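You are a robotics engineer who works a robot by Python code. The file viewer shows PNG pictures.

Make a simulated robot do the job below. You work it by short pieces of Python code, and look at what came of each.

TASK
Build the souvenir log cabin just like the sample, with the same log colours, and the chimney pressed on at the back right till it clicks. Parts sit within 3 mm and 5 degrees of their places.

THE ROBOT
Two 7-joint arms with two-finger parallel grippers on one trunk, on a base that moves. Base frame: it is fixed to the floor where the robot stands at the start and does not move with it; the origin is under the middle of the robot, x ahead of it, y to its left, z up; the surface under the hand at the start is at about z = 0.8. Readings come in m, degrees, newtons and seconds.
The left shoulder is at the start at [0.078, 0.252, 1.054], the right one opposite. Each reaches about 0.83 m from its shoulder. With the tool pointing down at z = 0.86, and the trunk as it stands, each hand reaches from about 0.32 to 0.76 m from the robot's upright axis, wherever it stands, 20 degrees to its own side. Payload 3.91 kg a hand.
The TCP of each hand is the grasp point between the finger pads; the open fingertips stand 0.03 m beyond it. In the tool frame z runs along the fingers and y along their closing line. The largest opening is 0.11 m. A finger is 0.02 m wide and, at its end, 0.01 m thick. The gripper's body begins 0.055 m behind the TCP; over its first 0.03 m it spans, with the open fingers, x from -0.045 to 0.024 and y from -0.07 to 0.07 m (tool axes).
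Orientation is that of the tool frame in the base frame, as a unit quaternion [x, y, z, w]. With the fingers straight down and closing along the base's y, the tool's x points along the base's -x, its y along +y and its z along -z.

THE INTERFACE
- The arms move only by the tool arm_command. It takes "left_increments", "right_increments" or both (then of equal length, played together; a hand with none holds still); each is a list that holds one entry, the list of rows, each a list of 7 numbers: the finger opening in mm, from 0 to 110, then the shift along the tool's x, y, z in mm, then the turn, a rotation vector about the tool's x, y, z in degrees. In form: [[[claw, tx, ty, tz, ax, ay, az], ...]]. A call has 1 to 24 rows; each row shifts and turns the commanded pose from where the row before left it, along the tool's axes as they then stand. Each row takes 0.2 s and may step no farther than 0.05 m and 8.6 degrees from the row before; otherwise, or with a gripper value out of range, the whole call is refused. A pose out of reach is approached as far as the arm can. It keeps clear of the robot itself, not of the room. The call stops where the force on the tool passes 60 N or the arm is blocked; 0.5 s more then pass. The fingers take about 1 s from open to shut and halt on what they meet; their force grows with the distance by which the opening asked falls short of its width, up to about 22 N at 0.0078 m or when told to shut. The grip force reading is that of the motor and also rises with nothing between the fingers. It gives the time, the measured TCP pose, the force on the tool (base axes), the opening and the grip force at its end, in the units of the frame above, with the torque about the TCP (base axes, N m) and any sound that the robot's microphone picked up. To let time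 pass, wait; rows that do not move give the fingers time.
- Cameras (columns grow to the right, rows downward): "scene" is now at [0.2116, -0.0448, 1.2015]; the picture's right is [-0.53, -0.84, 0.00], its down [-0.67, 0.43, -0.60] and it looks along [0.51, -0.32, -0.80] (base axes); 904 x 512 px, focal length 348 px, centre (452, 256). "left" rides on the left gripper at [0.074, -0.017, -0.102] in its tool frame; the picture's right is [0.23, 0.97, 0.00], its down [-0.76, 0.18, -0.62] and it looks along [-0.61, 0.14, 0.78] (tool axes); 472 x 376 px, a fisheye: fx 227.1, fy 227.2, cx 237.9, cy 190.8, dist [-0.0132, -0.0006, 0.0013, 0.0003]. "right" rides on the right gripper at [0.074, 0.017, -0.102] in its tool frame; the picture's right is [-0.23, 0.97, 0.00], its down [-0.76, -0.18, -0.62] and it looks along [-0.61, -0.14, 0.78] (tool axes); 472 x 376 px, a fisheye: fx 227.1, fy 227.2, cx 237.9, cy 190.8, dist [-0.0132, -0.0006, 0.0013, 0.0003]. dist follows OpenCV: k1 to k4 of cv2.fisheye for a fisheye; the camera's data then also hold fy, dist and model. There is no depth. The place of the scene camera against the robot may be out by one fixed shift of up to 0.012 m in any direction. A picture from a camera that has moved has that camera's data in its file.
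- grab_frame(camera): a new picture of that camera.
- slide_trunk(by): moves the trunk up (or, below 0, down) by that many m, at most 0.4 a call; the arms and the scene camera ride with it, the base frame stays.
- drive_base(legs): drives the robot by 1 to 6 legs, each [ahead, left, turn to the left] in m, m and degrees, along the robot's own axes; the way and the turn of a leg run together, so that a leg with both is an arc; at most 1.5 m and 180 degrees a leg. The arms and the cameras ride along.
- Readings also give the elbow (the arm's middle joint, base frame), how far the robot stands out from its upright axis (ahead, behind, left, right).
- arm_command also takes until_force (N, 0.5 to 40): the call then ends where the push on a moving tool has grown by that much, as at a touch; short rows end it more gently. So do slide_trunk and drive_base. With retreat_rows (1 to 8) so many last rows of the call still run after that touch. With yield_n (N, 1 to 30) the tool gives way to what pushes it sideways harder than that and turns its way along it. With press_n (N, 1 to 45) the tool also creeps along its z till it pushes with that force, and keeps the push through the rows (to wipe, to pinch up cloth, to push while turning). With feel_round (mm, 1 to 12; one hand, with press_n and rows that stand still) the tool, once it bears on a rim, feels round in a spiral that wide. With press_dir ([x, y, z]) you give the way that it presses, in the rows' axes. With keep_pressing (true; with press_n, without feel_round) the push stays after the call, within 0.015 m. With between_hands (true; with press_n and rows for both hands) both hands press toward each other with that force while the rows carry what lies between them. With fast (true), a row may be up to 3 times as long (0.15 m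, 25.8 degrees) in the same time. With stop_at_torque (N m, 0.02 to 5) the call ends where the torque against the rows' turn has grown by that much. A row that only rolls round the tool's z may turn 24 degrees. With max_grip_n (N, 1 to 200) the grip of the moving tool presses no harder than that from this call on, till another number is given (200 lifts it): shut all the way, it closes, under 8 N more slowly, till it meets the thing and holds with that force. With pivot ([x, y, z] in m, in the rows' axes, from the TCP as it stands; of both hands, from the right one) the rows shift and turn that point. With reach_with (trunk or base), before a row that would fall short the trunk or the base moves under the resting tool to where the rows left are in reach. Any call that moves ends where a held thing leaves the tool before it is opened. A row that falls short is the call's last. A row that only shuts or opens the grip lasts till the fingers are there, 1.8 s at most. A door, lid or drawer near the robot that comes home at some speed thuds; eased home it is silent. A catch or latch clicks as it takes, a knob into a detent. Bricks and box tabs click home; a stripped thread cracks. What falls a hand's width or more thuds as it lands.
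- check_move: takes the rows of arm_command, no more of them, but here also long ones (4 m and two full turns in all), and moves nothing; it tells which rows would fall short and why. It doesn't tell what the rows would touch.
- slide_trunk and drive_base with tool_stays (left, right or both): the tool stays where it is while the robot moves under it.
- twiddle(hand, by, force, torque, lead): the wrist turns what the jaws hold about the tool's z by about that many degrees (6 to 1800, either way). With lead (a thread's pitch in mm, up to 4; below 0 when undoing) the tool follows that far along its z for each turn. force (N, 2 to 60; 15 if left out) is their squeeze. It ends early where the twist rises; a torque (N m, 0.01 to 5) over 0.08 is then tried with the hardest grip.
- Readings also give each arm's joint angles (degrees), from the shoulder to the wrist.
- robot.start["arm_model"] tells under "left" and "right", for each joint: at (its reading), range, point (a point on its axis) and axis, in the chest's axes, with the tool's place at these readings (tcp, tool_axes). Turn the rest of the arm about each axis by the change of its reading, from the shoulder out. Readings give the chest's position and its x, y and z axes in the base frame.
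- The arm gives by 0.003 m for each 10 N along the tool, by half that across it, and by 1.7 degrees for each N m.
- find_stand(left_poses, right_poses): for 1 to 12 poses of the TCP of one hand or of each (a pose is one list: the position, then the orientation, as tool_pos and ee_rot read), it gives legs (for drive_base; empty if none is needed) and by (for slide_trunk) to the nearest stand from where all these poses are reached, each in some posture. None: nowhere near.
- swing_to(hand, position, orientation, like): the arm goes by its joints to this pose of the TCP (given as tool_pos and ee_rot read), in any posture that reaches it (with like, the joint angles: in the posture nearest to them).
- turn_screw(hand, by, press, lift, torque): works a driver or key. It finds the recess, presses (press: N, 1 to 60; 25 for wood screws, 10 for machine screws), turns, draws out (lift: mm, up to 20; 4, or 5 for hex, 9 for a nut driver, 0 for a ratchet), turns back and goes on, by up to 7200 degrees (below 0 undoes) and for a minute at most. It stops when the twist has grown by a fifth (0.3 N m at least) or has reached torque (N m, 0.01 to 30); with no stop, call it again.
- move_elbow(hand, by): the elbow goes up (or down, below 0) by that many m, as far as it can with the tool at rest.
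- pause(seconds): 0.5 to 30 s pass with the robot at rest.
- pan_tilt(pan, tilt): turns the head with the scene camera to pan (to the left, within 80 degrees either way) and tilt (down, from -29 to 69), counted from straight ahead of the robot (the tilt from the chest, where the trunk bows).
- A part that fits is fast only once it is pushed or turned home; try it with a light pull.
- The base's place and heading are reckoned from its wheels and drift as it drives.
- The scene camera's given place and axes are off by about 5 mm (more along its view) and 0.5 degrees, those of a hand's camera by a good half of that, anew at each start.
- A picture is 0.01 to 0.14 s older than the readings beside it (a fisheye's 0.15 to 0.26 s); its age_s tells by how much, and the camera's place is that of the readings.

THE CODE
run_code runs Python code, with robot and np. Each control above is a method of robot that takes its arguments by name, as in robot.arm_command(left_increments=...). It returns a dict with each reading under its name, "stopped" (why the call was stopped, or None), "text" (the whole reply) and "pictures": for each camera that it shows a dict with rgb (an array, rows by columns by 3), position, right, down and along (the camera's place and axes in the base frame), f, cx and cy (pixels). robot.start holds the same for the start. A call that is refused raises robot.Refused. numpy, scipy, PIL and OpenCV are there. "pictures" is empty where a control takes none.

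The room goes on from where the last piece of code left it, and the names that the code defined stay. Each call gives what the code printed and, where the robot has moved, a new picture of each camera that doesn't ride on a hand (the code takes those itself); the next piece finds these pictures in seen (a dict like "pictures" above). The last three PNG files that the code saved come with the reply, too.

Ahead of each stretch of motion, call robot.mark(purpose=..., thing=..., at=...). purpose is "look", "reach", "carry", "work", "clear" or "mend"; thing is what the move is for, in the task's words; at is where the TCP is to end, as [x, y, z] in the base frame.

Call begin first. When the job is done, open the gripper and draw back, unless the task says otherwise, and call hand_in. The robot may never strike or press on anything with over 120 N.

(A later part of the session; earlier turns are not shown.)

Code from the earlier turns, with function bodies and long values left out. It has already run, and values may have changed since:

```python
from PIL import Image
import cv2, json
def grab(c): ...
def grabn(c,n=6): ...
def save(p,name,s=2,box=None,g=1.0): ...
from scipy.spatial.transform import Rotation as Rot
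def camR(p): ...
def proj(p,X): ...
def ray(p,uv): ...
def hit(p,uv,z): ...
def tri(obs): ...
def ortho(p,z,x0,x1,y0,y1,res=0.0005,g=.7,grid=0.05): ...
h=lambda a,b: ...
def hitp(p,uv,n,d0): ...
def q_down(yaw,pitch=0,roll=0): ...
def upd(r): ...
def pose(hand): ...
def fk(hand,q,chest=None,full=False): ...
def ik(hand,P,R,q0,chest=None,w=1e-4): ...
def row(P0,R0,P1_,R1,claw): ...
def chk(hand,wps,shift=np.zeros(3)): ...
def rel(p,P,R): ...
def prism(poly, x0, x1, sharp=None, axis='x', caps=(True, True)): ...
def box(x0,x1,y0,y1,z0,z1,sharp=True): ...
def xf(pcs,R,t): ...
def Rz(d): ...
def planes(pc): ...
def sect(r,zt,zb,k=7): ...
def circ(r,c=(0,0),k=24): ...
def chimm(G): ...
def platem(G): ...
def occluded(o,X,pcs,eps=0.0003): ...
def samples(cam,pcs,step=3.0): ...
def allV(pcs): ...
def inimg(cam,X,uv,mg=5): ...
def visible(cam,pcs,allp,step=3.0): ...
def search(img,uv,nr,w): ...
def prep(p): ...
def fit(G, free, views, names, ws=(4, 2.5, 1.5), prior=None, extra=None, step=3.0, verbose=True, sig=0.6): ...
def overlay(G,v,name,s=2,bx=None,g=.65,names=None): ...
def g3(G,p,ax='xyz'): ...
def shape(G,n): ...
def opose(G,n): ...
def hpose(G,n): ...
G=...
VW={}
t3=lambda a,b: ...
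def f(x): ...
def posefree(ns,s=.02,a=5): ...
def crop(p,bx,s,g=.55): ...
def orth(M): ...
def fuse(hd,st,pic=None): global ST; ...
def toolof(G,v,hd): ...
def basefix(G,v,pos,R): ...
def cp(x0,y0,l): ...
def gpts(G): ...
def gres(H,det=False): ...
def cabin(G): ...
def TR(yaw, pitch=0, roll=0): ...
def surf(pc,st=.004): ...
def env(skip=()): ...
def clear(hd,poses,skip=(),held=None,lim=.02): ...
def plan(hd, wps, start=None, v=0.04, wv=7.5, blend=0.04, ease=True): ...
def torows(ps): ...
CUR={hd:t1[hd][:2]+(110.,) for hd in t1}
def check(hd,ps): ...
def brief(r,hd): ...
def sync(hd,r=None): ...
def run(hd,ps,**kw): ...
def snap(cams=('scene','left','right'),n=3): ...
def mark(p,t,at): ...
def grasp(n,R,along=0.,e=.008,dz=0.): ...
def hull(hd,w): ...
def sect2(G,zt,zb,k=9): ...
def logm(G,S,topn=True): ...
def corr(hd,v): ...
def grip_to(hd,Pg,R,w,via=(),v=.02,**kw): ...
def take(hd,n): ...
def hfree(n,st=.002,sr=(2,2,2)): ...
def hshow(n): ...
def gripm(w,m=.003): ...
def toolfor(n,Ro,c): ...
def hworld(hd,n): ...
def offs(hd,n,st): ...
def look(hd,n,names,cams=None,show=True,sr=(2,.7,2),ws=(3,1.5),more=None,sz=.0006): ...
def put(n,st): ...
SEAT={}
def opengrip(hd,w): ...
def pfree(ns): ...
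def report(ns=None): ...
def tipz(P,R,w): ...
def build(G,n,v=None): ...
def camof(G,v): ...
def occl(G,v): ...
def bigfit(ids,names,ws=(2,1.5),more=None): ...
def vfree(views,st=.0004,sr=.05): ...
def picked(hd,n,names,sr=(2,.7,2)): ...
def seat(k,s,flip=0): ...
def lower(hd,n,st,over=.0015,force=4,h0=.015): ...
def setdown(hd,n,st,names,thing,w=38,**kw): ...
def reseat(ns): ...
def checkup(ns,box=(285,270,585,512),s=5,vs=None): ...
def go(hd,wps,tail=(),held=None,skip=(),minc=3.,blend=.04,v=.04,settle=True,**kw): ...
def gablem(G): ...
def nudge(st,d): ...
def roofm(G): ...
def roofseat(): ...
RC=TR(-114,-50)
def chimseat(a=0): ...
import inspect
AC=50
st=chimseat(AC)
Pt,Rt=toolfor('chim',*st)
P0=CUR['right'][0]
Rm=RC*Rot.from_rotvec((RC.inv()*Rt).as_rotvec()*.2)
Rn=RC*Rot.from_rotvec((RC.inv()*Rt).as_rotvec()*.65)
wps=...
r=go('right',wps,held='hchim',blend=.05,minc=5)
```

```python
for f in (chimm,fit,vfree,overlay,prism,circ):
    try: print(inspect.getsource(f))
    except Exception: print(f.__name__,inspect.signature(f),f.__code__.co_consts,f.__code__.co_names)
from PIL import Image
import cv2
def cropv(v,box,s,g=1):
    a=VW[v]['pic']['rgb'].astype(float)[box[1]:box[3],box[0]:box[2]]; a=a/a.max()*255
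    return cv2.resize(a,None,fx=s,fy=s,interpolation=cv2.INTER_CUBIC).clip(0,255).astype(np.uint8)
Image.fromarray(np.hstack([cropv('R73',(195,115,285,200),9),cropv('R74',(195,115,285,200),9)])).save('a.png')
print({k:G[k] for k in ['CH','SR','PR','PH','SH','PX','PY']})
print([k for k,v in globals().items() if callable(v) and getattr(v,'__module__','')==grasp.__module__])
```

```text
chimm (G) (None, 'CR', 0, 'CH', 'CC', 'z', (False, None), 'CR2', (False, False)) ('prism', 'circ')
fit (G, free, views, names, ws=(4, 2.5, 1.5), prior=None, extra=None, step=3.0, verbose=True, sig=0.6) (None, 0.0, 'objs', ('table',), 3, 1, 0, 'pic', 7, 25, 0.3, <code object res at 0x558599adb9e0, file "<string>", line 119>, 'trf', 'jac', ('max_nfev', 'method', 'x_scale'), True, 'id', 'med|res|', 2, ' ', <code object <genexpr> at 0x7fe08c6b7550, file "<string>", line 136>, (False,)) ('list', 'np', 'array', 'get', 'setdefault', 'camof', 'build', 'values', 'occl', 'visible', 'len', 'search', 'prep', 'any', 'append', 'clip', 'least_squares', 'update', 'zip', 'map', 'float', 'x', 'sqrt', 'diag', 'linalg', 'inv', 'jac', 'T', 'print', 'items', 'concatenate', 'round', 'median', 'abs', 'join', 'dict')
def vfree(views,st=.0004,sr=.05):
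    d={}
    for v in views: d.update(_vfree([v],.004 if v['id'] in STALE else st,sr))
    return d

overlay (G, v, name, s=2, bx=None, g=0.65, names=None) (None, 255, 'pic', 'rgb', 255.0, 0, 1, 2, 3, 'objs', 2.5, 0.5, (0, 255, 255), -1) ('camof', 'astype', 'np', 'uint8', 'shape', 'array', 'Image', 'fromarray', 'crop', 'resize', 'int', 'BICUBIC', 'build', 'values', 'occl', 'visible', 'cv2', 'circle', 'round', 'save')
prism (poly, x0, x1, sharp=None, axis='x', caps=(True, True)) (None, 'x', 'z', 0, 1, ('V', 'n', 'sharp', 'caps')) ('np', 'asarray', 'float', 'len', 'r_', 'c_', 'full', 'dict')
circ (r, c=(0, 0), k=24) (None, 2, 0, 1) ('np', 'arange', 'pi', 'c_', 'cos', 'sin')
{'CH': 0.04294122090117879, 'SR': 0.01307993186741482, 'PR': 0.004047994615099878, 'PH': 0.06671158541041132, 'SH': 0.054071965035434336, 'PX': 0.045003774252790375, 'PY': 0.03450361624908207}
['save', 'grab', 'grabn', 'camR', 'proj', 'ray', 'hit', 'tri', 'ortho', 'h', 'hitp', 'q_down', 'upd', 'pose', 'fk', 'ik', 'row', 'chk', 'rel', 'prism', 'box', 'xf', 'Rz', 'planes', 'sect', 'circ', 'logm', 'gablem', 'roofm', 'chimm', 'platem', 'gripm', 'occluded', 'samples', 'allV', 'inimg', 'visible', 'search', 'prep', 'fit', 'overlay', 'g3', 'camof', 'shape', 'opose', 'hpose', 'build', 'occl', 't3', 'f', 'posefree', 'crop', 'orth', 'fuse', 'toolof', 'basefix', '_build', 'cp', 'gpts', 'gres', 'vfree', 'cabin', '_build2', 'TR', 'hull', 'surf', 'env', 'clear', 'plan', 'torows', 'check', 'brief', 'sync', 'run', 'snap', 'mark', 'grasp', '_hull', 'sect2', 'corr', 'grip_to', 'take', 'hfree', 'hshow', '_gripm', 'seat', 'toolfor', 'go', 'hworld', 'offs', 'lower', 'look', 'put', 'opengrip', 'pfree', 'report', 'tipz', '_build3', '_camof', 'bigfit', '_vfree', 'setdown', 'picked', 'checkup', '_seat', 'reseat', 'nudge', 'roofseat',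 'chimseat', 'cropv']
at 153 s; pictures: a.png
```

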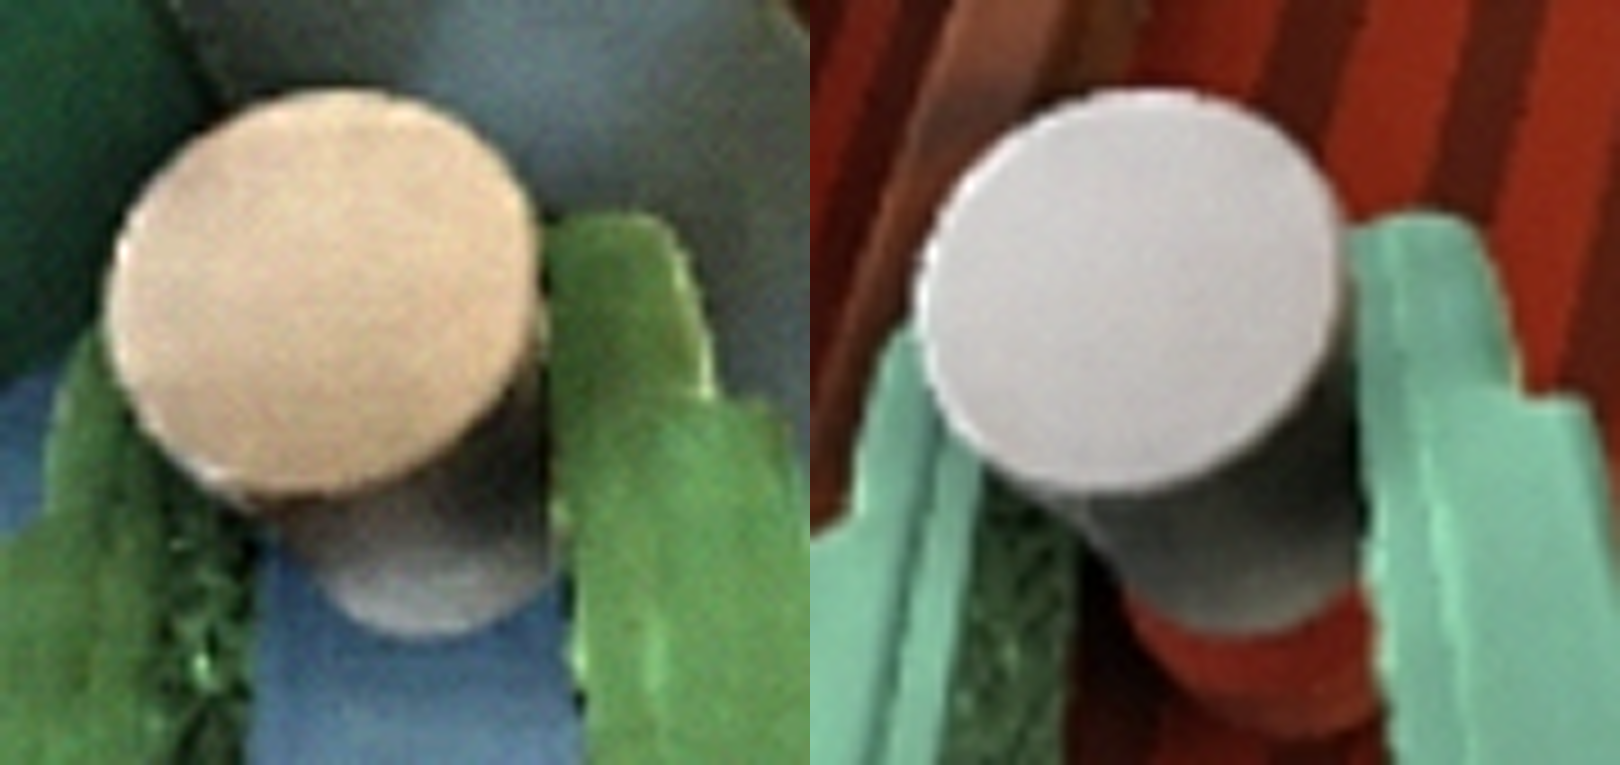

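```python
vs=[VW['R74'],VW['S74'],VW['L74']]
Gs=dict(G)
print({k:round(G[k]*1000,2) for k in ['CH','CR','CR2','CC']})
fr=vfree(vs,.001,.15); fr.update(hfree('chim',.003,(3,3,.01))); pr={k:0. for k in fr}
fr.update(dict(CH=.002,CR=.0005,CR2=.0005,CC=.002,PX=.001,PY=.001,SH=.001,PH=.001,SR=.0005,PR=.0003))
fit(G,fr,vs,['hchim','roofp','table'],ws=(2,1.5,1.5),step=1,prior=pr)
hshow('chim'); corr('right',vs[0]); offs('right','chim',chimseat(AC))
fit(G,fr,vs,['hchim','roofp'],ws=(1.5,1.5),step=1,prior=pr)
hshow('chim'); corr('right',vs[0]); offs('right','chim',chimseat(AC)); print(hworld('right','chim'))
overlay(G,vs[0],'b.png',10,(180,105,300,215),names=['hchim','roofp'])
overlay(G,vs[1],'a.png',10,(420,220,540,320),names=['hchim','roofp'])
overlay(G,vs[2],'c.png',10,(20,0,140,90),names=['hchim','roofp'])
```

```text
{'CH': 42.94, 'CR': 12.06, 'CR2': 13.38, 'CC': 5.0}
med|res| {'R74': (868, 0.13), 'S74': (1588, 0.23), 'L74': (638, 0.23)}
v74rtx=0.0015(0.0001) v74rrx=0.0474(0.0339) v74rty=-0.0008(0.0001) v74rry=-0.2982(0.0417) v74rtz=0.0006(0.0001) v74rrz=-0.0065(0.0395) vS74tx=-0.0001(0.0001) vS74rx=0.0247(0.0104) vS74ty=-0.0001(0.0001) vS74ry=0.0119(0.0235) vS74tz=0.0000(0.0001) vS74rz=0.0623(0.0195) v74ltx=-0.0004(0.0002) v74lrx=0.0388(0.0325) v74lty=0.0014(0.0002) v74lry=-0.1806(0.0604) v74ltz=-0.0002(0.0001) v74lrz=-0.0925(0.0416) hchim_tx=-0.0019(0.0003) hchim_ty=0.0000(0.0002) hchim_tz=0.0006(0.0002) hchim_rx=-2.4228(0.1842) hchim_ry=0.4322(0.2105) hchim_rz=0.0000(0.0100) CH=0.0427(0.0003) CR=0.0122(0.0001) CR2=0.0140(0.0001) CC=-0.0001(0.0003) PX=0.0450(0.0001) PY=0.0340(0.0002) SH=0.0540(0.0003) PH=0.0668(0.0007) SR=0.0131(0.0001) PR=0.0040(0.0001)
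in hand mm [-15.45  -0.16  36.4 ] axes x [0.257 0.912 0.319] z [ 0.793 -0.01  -0.609]
part - seat mm [ 1.59  0.05 21.76] deg [-1.65 -2.07 -0.1 ]
med|res| {'R74': (771, 0.1), 'S74': (1402, 0.24), 'L74': (544, 0.18)}
v74rtx=0.0014(0.0001) v74rrx=-0.0490(0.0563) v74rty=-0.0006(0.0001) v74rry=-0.3687(0.0449) v74rtz=0.0008(0.0002) v74rrz=0.0268(0.0432) vS74tx=0.0003(0.0003) vS74rx=-0.0695(0.0646) vS74ty=0.0004(0.0004) vS74ry=0.0850(0.0507) vS74tz=0.0002(0.0002) vS74rz=0.0323(0.0295) v74ltx=-0.0009(0.0002) v74lrx=0.1170(0.0688) v74lty=0.0022(0.0003) v74lry=-0.2673(0.0838) v74ltz=0.0007(0.0004) v74lrz=-0.0323(0.0491) hchim_tx=-0.0019(0.0003) hchim_ty=-0.0000(0.0002) hchim_tz=0.0006(0.0002) hchim_rx=-2.4041(0.1825) hchim_ry=0.4637(0.2084) hchim_rz=0.0000(0.0100) CH=0.0426(0.0003) CR=0.0122(0.0001) CR2=0.0140(0.0001) CC=-0.0005(0.0003) PX=0.0449(0.0001) PY=0.0340(0.0002) SH=0.0541(0.0003) PH=0.0668(0.0010) SR=0.0132(0.0001) PR=0.0039(0.0001)
in hand mm [-15.42  -0.19  36.38] axes x [0.257 0.912 0.319] z [ 0.793 -0.01  -0.609]
part - seat mm [ 1.55  0.09 21.9 ] deg [-1.76 -2.11 -0.06]
(array([[ 0.6434, -0.7642, -0.0443],
       [ 0.7655,  0.6427,  0.0306],
       [ 0.005 , -0.0536,  0.9985]]), array([ 0.4825, -0.2794,  0.9643]))
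at 153 s; pictures: b.png, a.png, c.png
```

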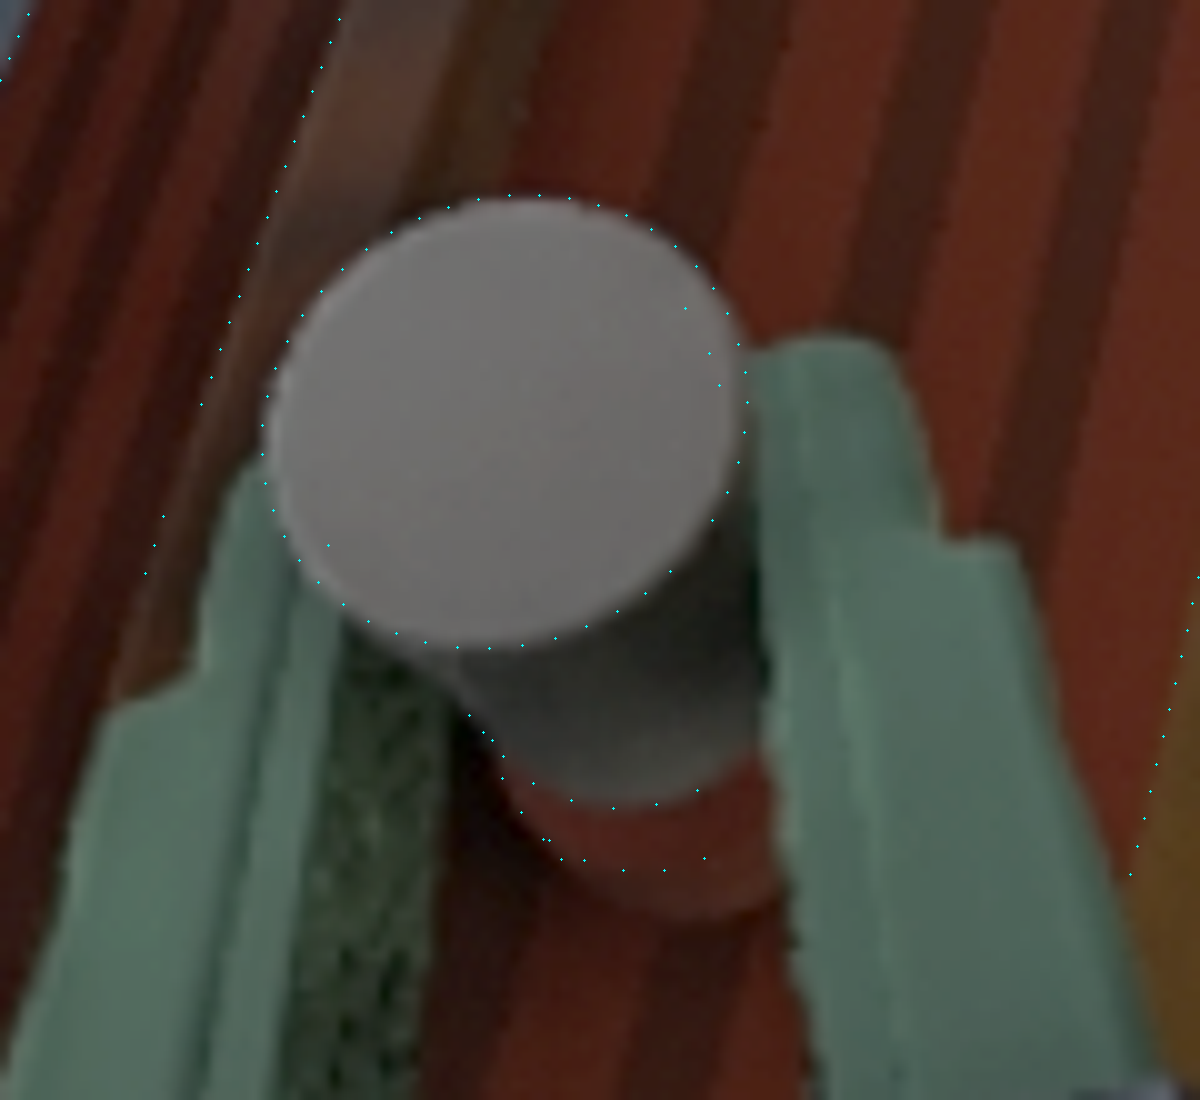

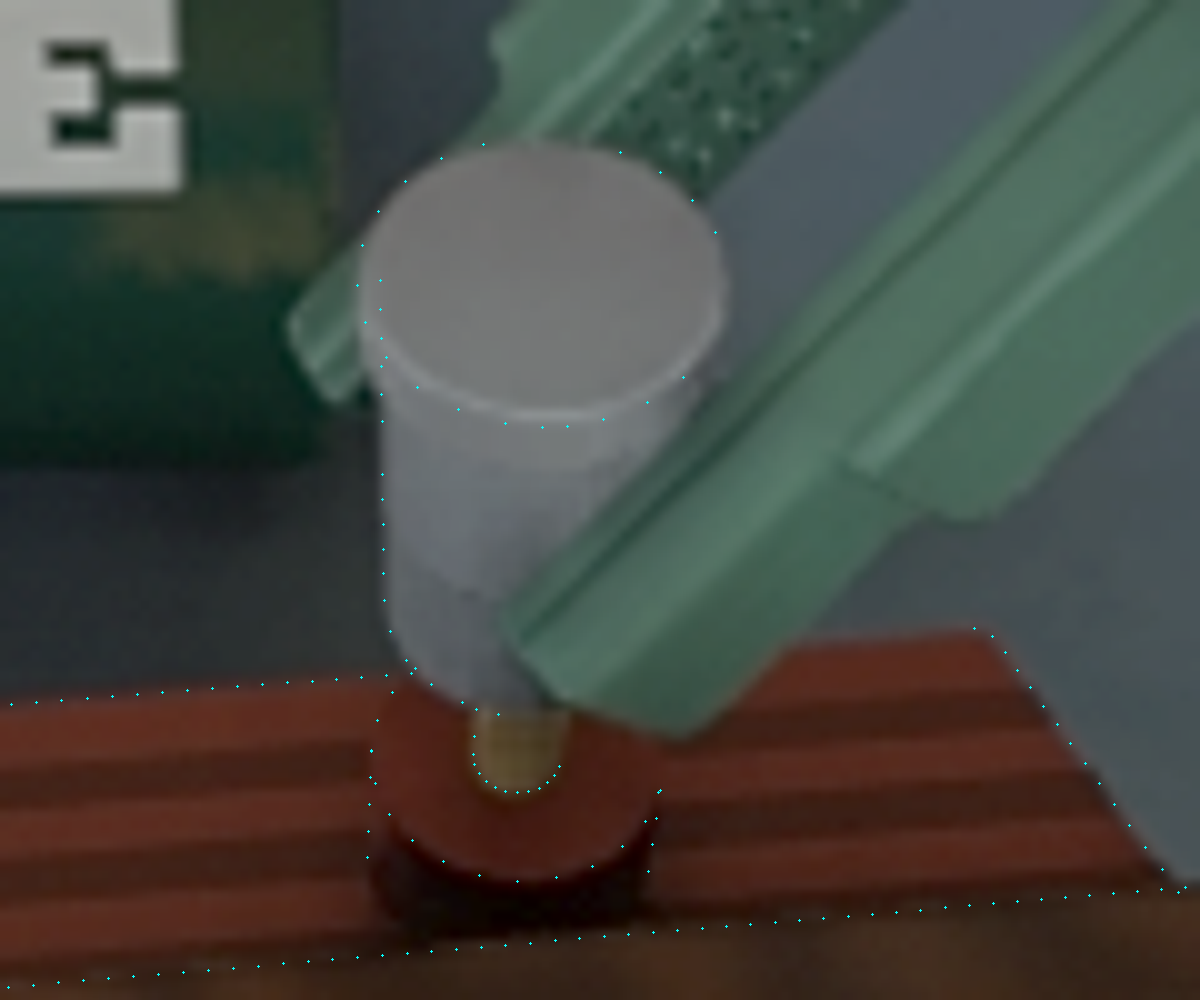

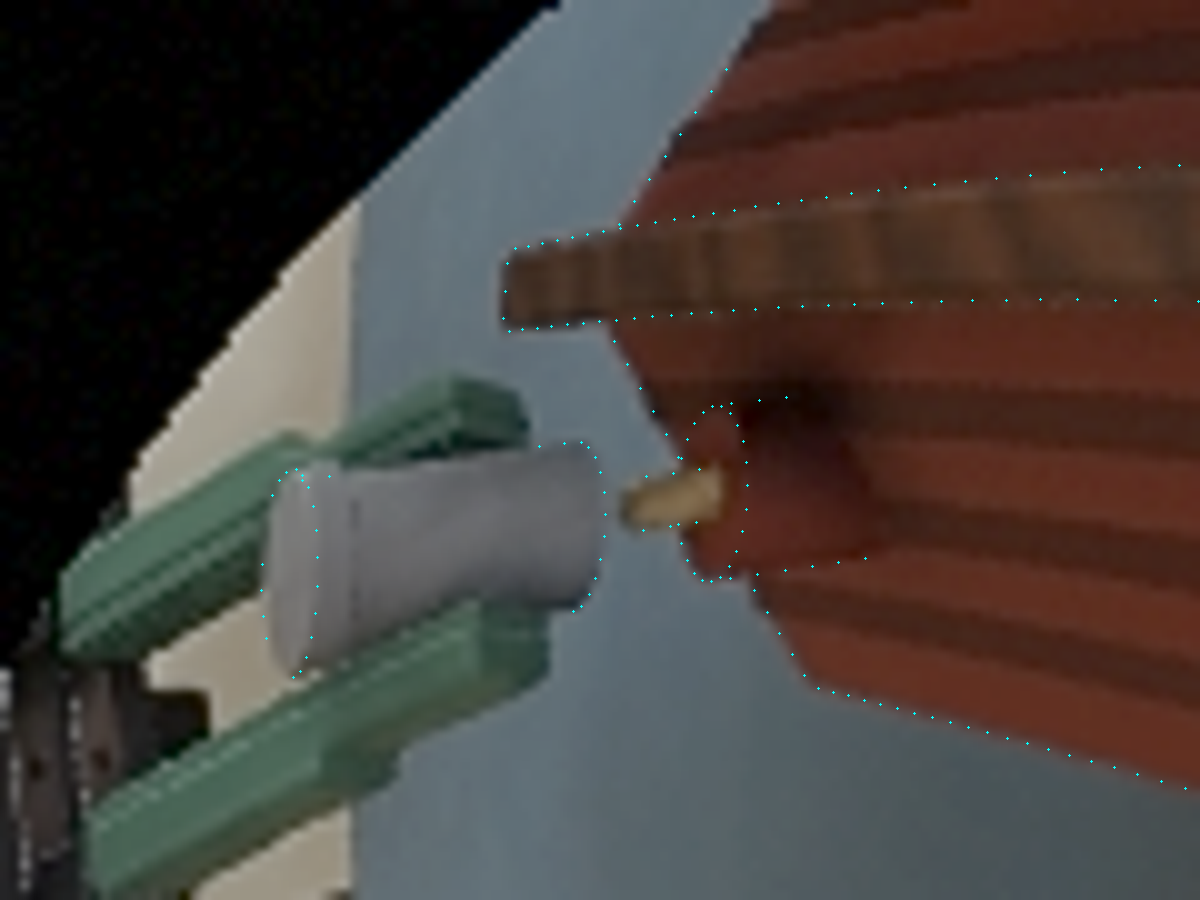

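```python
def chimm(G):
    return [prism(circ(G['CR'],k=48),0,G['CH']-G['CC'],None,'z',(False,None)),prism(circ(G['CR2'],k=48),G['CH']-G['CC'],G['CH'],None,'z',(None,True))]
G['CC']=.005; G['CR2']=.0135; G['CH']=.044
fr=vfree(vs,.001,.15); fr.update(hfree('chim',.003,(3,3,.01))); pr={k:0. for k in fr}
fr.update(dict(CH=.002,CR=.0005,CR2=.0005,PX=.001,PY=.001,SH=.001,SR=.0005,PR=.0003))
fit(G,fr,vs,['hchim','roofp','table'],ws=(2,1.5,1.5),step=1,prior=pr)
hshow('chim'); corr('right',vs[0]); offs('right','chim',chimseat(AC)); print(hworld('right','chim'))
overlay(G,vs[0],'b.png',10,(180,105,300,215),names=['hchim','roofp'])
overlay(G,vs[1],'a.png',10,(420,220,540,320),names=['hchim','roofp'])
overlay(G,vs[2],'c.png',10,(20,0,140,90),names=['hchim','roofp'])
```

```text
med|res| {'R74': (866, 0.14), 'S74': (1576, 0.22), 'L74': (634, 0.22)}
v74rtx=0.0015(0.0001) v74rrx=0.0416(0.0340) v74rty=-0.0008(0.0001) v74rry=-0.2958(0.0416) v74rtz=0.0006(0.0001) v74rrz=-0.0005(0.0395) vS74tx=-0.0001(0.0001) vS74rx=0.0246(0.0104) vS74ty=-0.0001(0.0001) vS74ry=0.0129(0.0235) vS74tz=0.0000(0.0001) vS74rz=0.0626(0.0195) v74ltx=-0.0004(0.0002) v74lrx=0.0441(0.0325) v74lty=0.0014(0.0002) v74lry=-0.1943(0.0603) v74ltz=-0.0002(0.0001) v74lrz=-0.0948(0.0416) hchim_tx=-0.0020(0.0002) hchim_ty=0.0000(0.0002) hchim_tz=0.0007(0.0002) hchim_rx=-2.4050(0.1900) hchim_ry=0.3957(0.2164) hchim_rz=-0.0000(0.0100) CH=0.0428(0.0003) CR=0.0122(0.0001) CR2=0.0139(0.0000) PX=0.0450(0.0001) PY=0.0340(0.0002) SH=0.0540(0.0003) SR=0.0131(0.0001) PR=0.0039(0.0001)
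in hand mm [-15.5   -0.16  36.46] axes x [0.257 0.912 0.319] z [ 0.793 -0.011 -0.609]
part - seat mm [ 1.63  0.07 21.69] deg [-1.62 -2.08 -0.09]
(array([[ 0.6438, -0.764 , -0.0438],
       [ 0.7652,  0.6432,  0.0282],
       [ 0.0066, -0.0516,  0.9986]]), array([ 0.4826, -0.2795,  0.964 ]))
at 153 s; pictures: b.png, a.png, c.png
```

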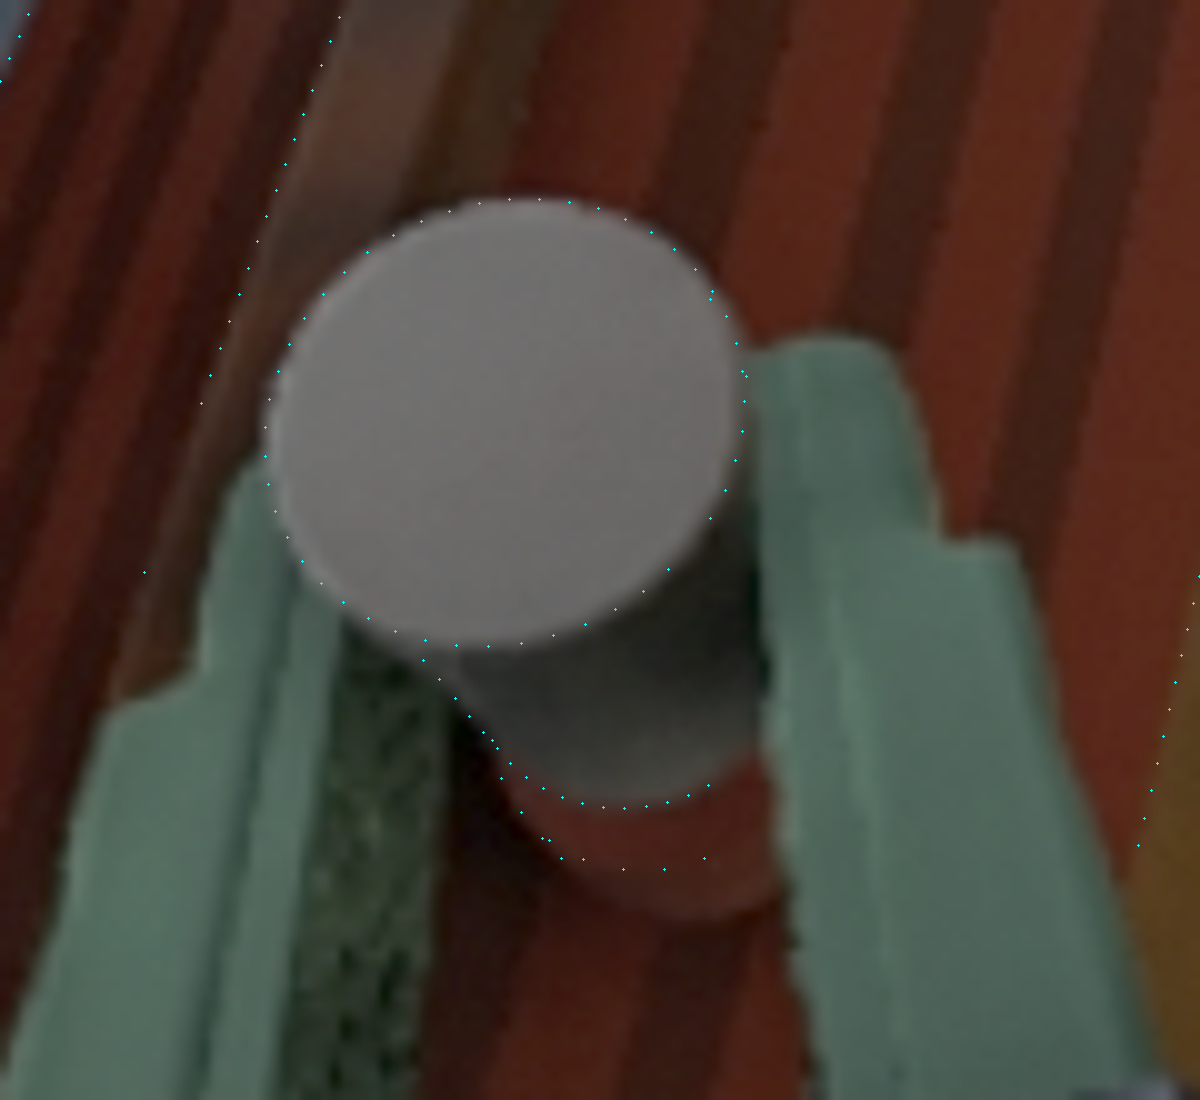

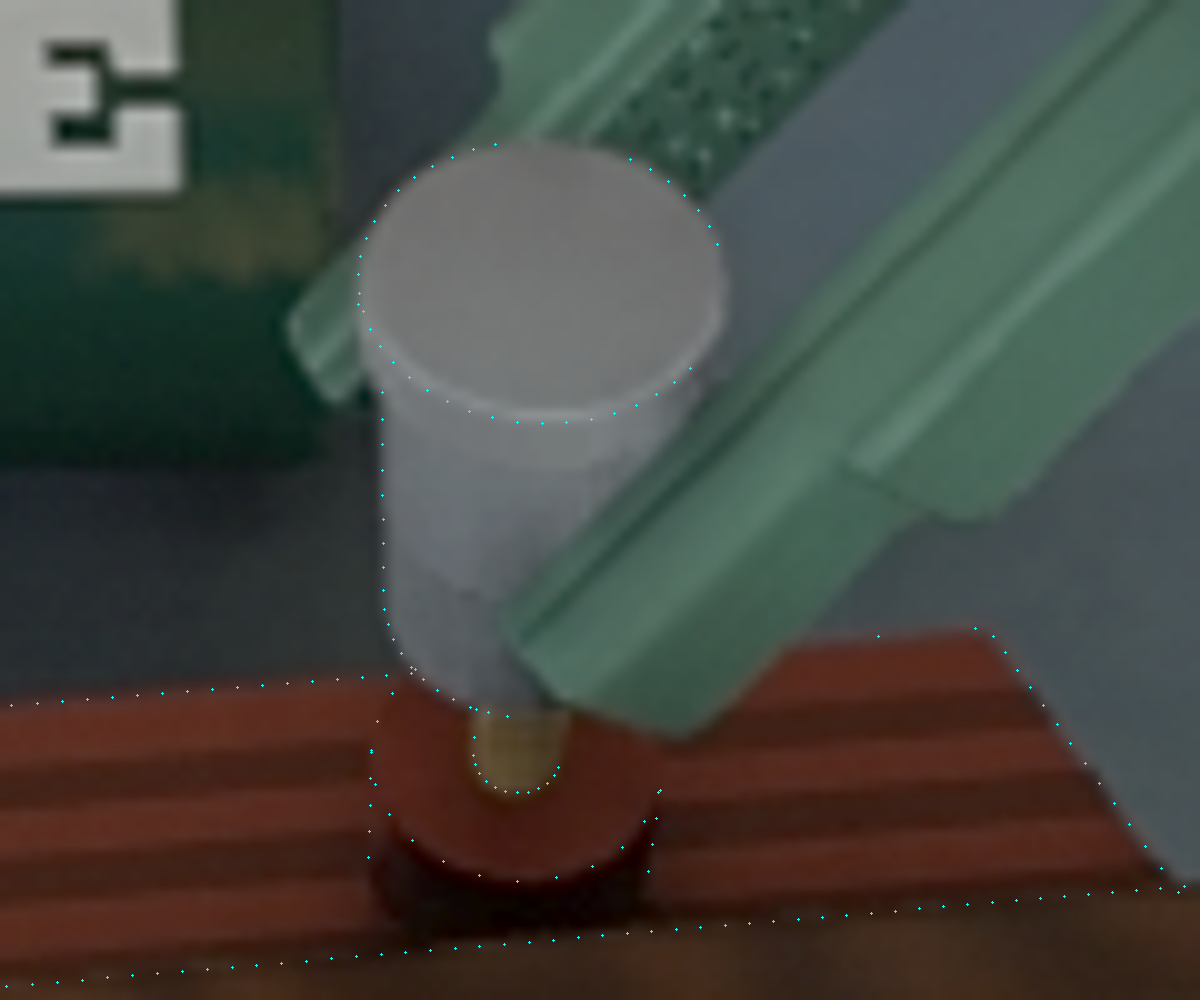

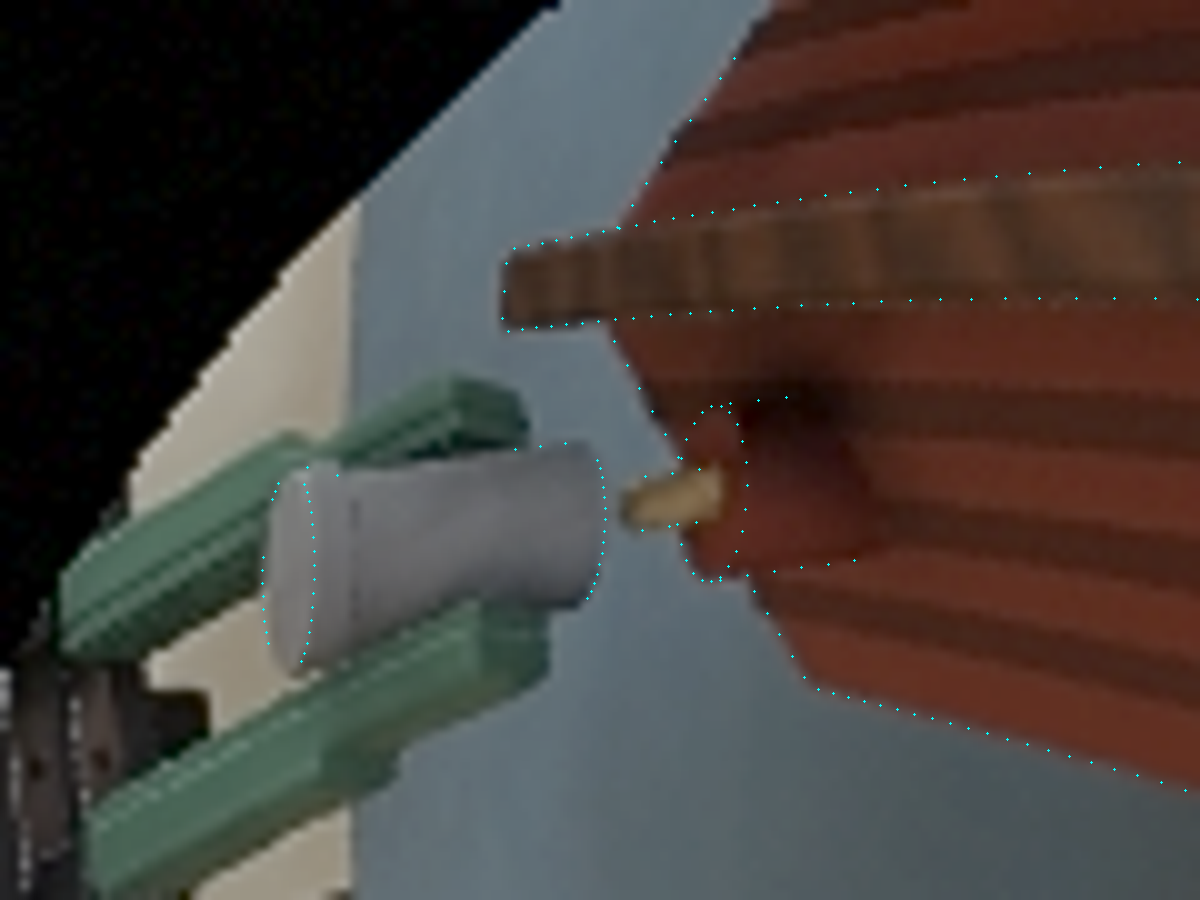

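```python
st=chimseat(AC); Pt,Rt=toolfor('chim',*st)
mark('carry','chimney',Pt)
ps=plan('right',[(Pt+[0,0,.015],Rt,0)],v=.004,wv=1.5); r=run('right',ps+[ps[-1]]*3)
def clook(free_roof=False,sr=(.3,.3,.01),st_=.0003,show=True):
    vs=snap(('right','scene','left')); fr=vfree(vs,.001,.15); pr={k:0. for k in fr}; fr.update(hfree('chim',st_,sr))
    for v in vs:
        o=VW[v['id'][0]+'74']
        for k,k0 in zip(vfree([v]),vfree([o])): G[k]=G[k0]
    if free_roof: fr.update(dict(roofp_x=.002,roofp_y=.002,roofp_a=1,roofp_z=.001,roofp_r=1,roofp_p=.5))
    fit(G,fr,vs,['hchim','roofp','table']+(['plate'] if free_roof else []),ws=(3,2,1.5),step=1.5,prior=pr,verbose=False)
    hshow('chim'); corr('right',vs[0]); offs('right','chim',chimseat(AC))
    if free_roof: report(['roofp'])
    if show:
        overlay(G,vs[1],'a.png',10,(420,230,540,330),names=['hchim','roofp']); overlay(G,vs[2],'c.png',10,(20,0,140,90),names=['hchim','roofp'])
    return vs
vs=clook()
```

```text
t 154.8 stop None pos [0.4867, -0.2972, 0.9935] F [0.2, 0.1, -0.2] M [-0.04, -0.01, -0.01] w 0.0231 g 21.8 q [117.5, 44.9, -74.2, 113.4, -49.1, 67.5, -50.9] chest [0.1412, -0.2315, 1.0658] right joints allow a turn about the tool's z of: [270.0, -130.0]
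   err mm [-2.3  0.  -0. ] deg [-0.22  0.24 -0.09] spread [[-0.1, 1.3, -0.2], [-0.6, -0.4, 1.6], [0.2, -0.5, -0.3]]
views ['R75', 'S75', 'L75']
in hand mm [-15.5   -0.15  36.51] axes x [0.258 0.912 0.318] z [ 0.793 -0.012 -0.609]
part - seat mm [ 0.01 -0.36 15.64] deg [-0.25 -0.09 -0.01]
at 155 s; pictures: scene, a.png, c.png
```

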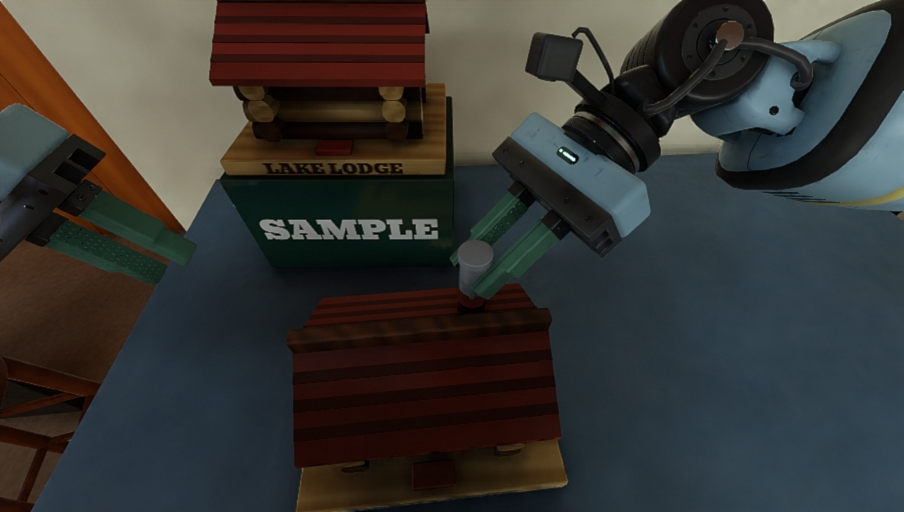

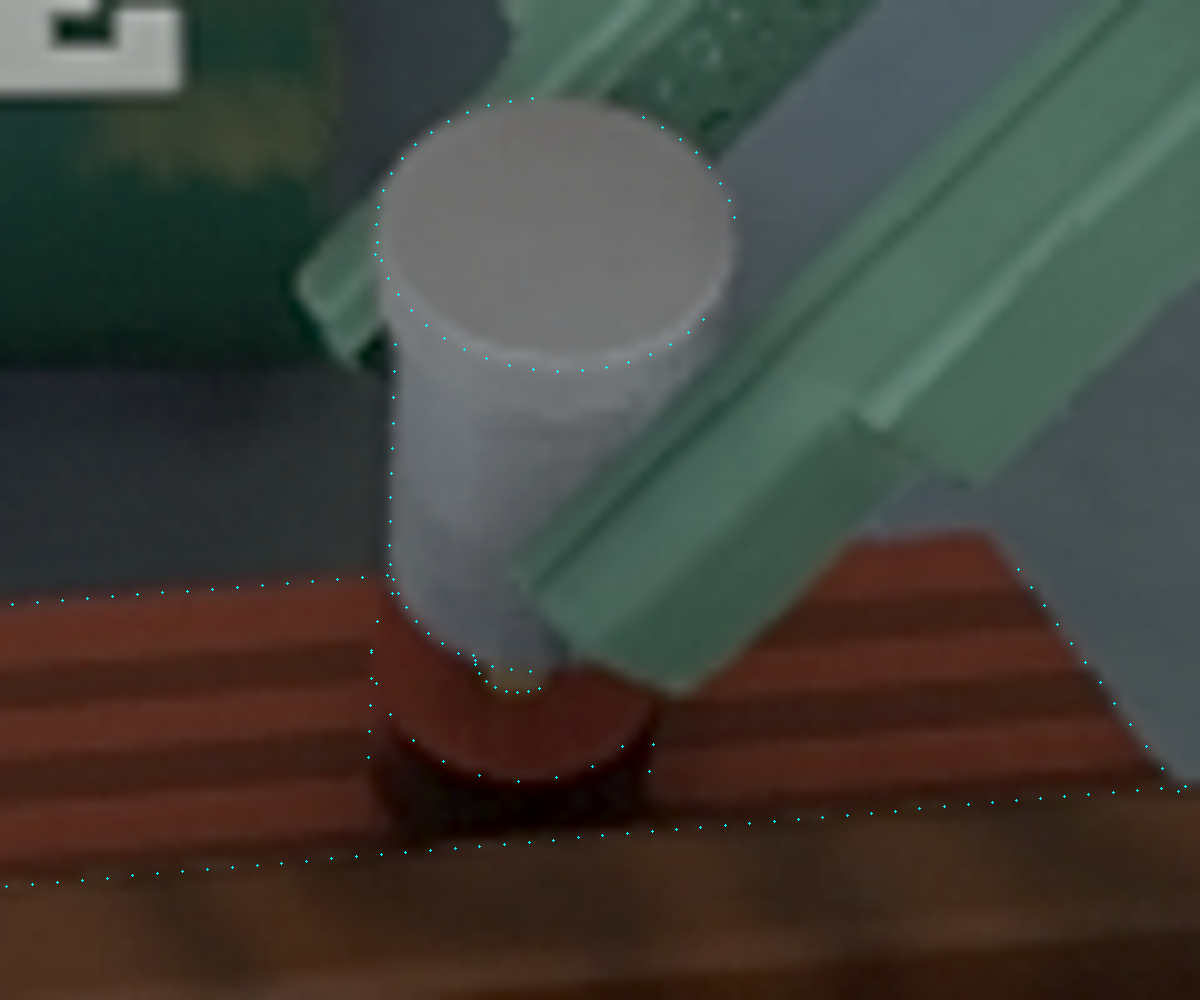

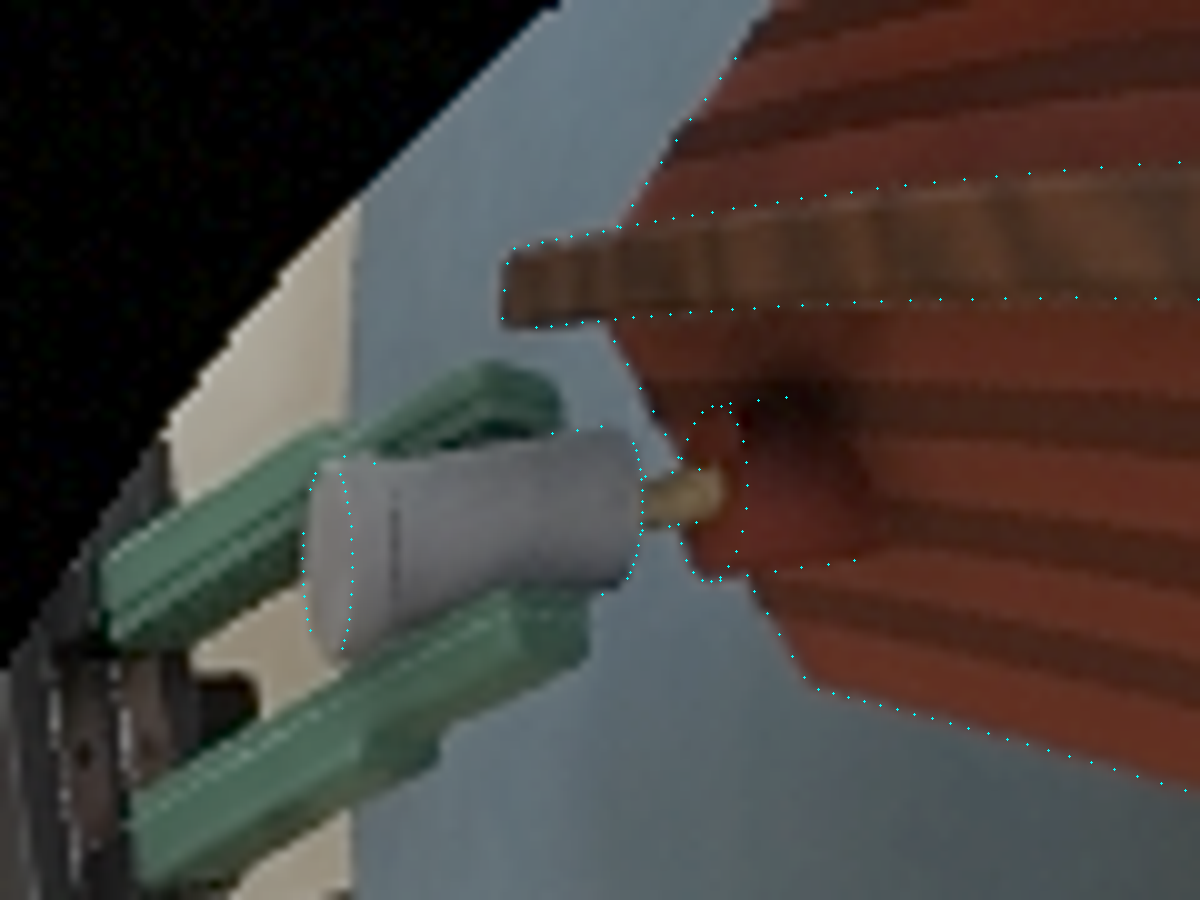

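```python
st=chimseat(AC); Pt,Rt=toolfor('chim',*st)
mark('work','chimney',Pt)
ps=[CUR['right']]+[(Pt+[0,0,z/1000],Rt,0.) for z in (13.5,12,10.5,9,7.5,6,4.5,3.2,2,1,0,-1)]
r=run('right',ps+[ps[-1]]*3,until_force=4)
print(r['text'])
vs=clook(True)
```

```text
t 158.0 stop None pos [0.4873, -0.2963, 0.9765] F [-1.0, 1.1, 2.1] M [0.05, 0.04, 0.01] w 0.0231 g 21.3 q [115.7, 45.2, -74.9, 113.8, -50.4, 66.5, -52.1] chest [0.1411, -0.2315, 1.0658] right joints allow a turn about the tool's z of: [280.0, -130.0] heard: snap
   err mm [-2.   2.   0.3] deg [-0.04  0.26 -0.05] spread [[-0.4, -0.6, -0.4], [-0.4, -1.4, 0.3], [0.3, 0.6, 0.1]]
time_s: 158.0
left_tool_pos: [0.5184, 0.0003, 0.9853]
left_ee_rot: [-0.01, 0.961, -0.275, 0.007]
left_ft_force: [-0.1, -0.1, 0.7]
left_mean force: [-0.01, -0.37, -0.11]
left_moment: [0.02, 0.01, -0.01]
left_gripper_width: 0.0363
left_finger_force: 0.1
left_joint angles: [121.7, 67.3, -72.0, 118.7, 116.4, -78.9, 54.1]
left_elbow: [0.3135, 0.3164, 1.0627]
right_tool_pos: [0.4873, -0.2963, 0.9765]
right_ee_rot: [0.479, 0.759, 0.231, -0.376]
right_ft_force: [-1.0, 1.1, 2.1]
right_mean force: [-0.11, -0.25, 2.27]
right_moment: [0.05, 0.04, 0.01]
right_gripper_width: 0.0231
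right_finger_force: 21.3
right_joint angles: [115.7, 45.2, -74.9, 113.8, -50.4, 66.5, -52.1]
right_elbow: [0.4146, -0.6976, 1.0342]
right joints allow a turn about the tool's z of: [280.0, -130.0]
trunk travel left (down, up): [-0.317, 0.198]
robot x, y, heading: [0.0775, -0.2329, 0.0]
stands out: [0.534, 0.313, 0.62, 0.538]
chest position: [0.1411, -0.2315, 1.0658]
chest axes: [[0.8422, 0.0018, -0.5392], [-0.0021, 1.0, 0.0], [0.5392, 0.0011, 0.8422]]
head pan, tilt: [-5.1, 49.0]
heard: snap
views ['R76', 'S76', 'L76']
in hand mm [-15.4   -0.08  36.39] axes x [0.258 0.912 0.318] z [ 0.792 -0.011 -0.61 ]
part - seat mm [ 0.05 -0.5  -0.54] deg [ 0.12 -0.   -0.1 ]
roofp off mm [ 0.7 -0.   0.4] deg [-0.1 -0.1  0.2]
at 158 s; pictures: scene, a.png, c.png
```

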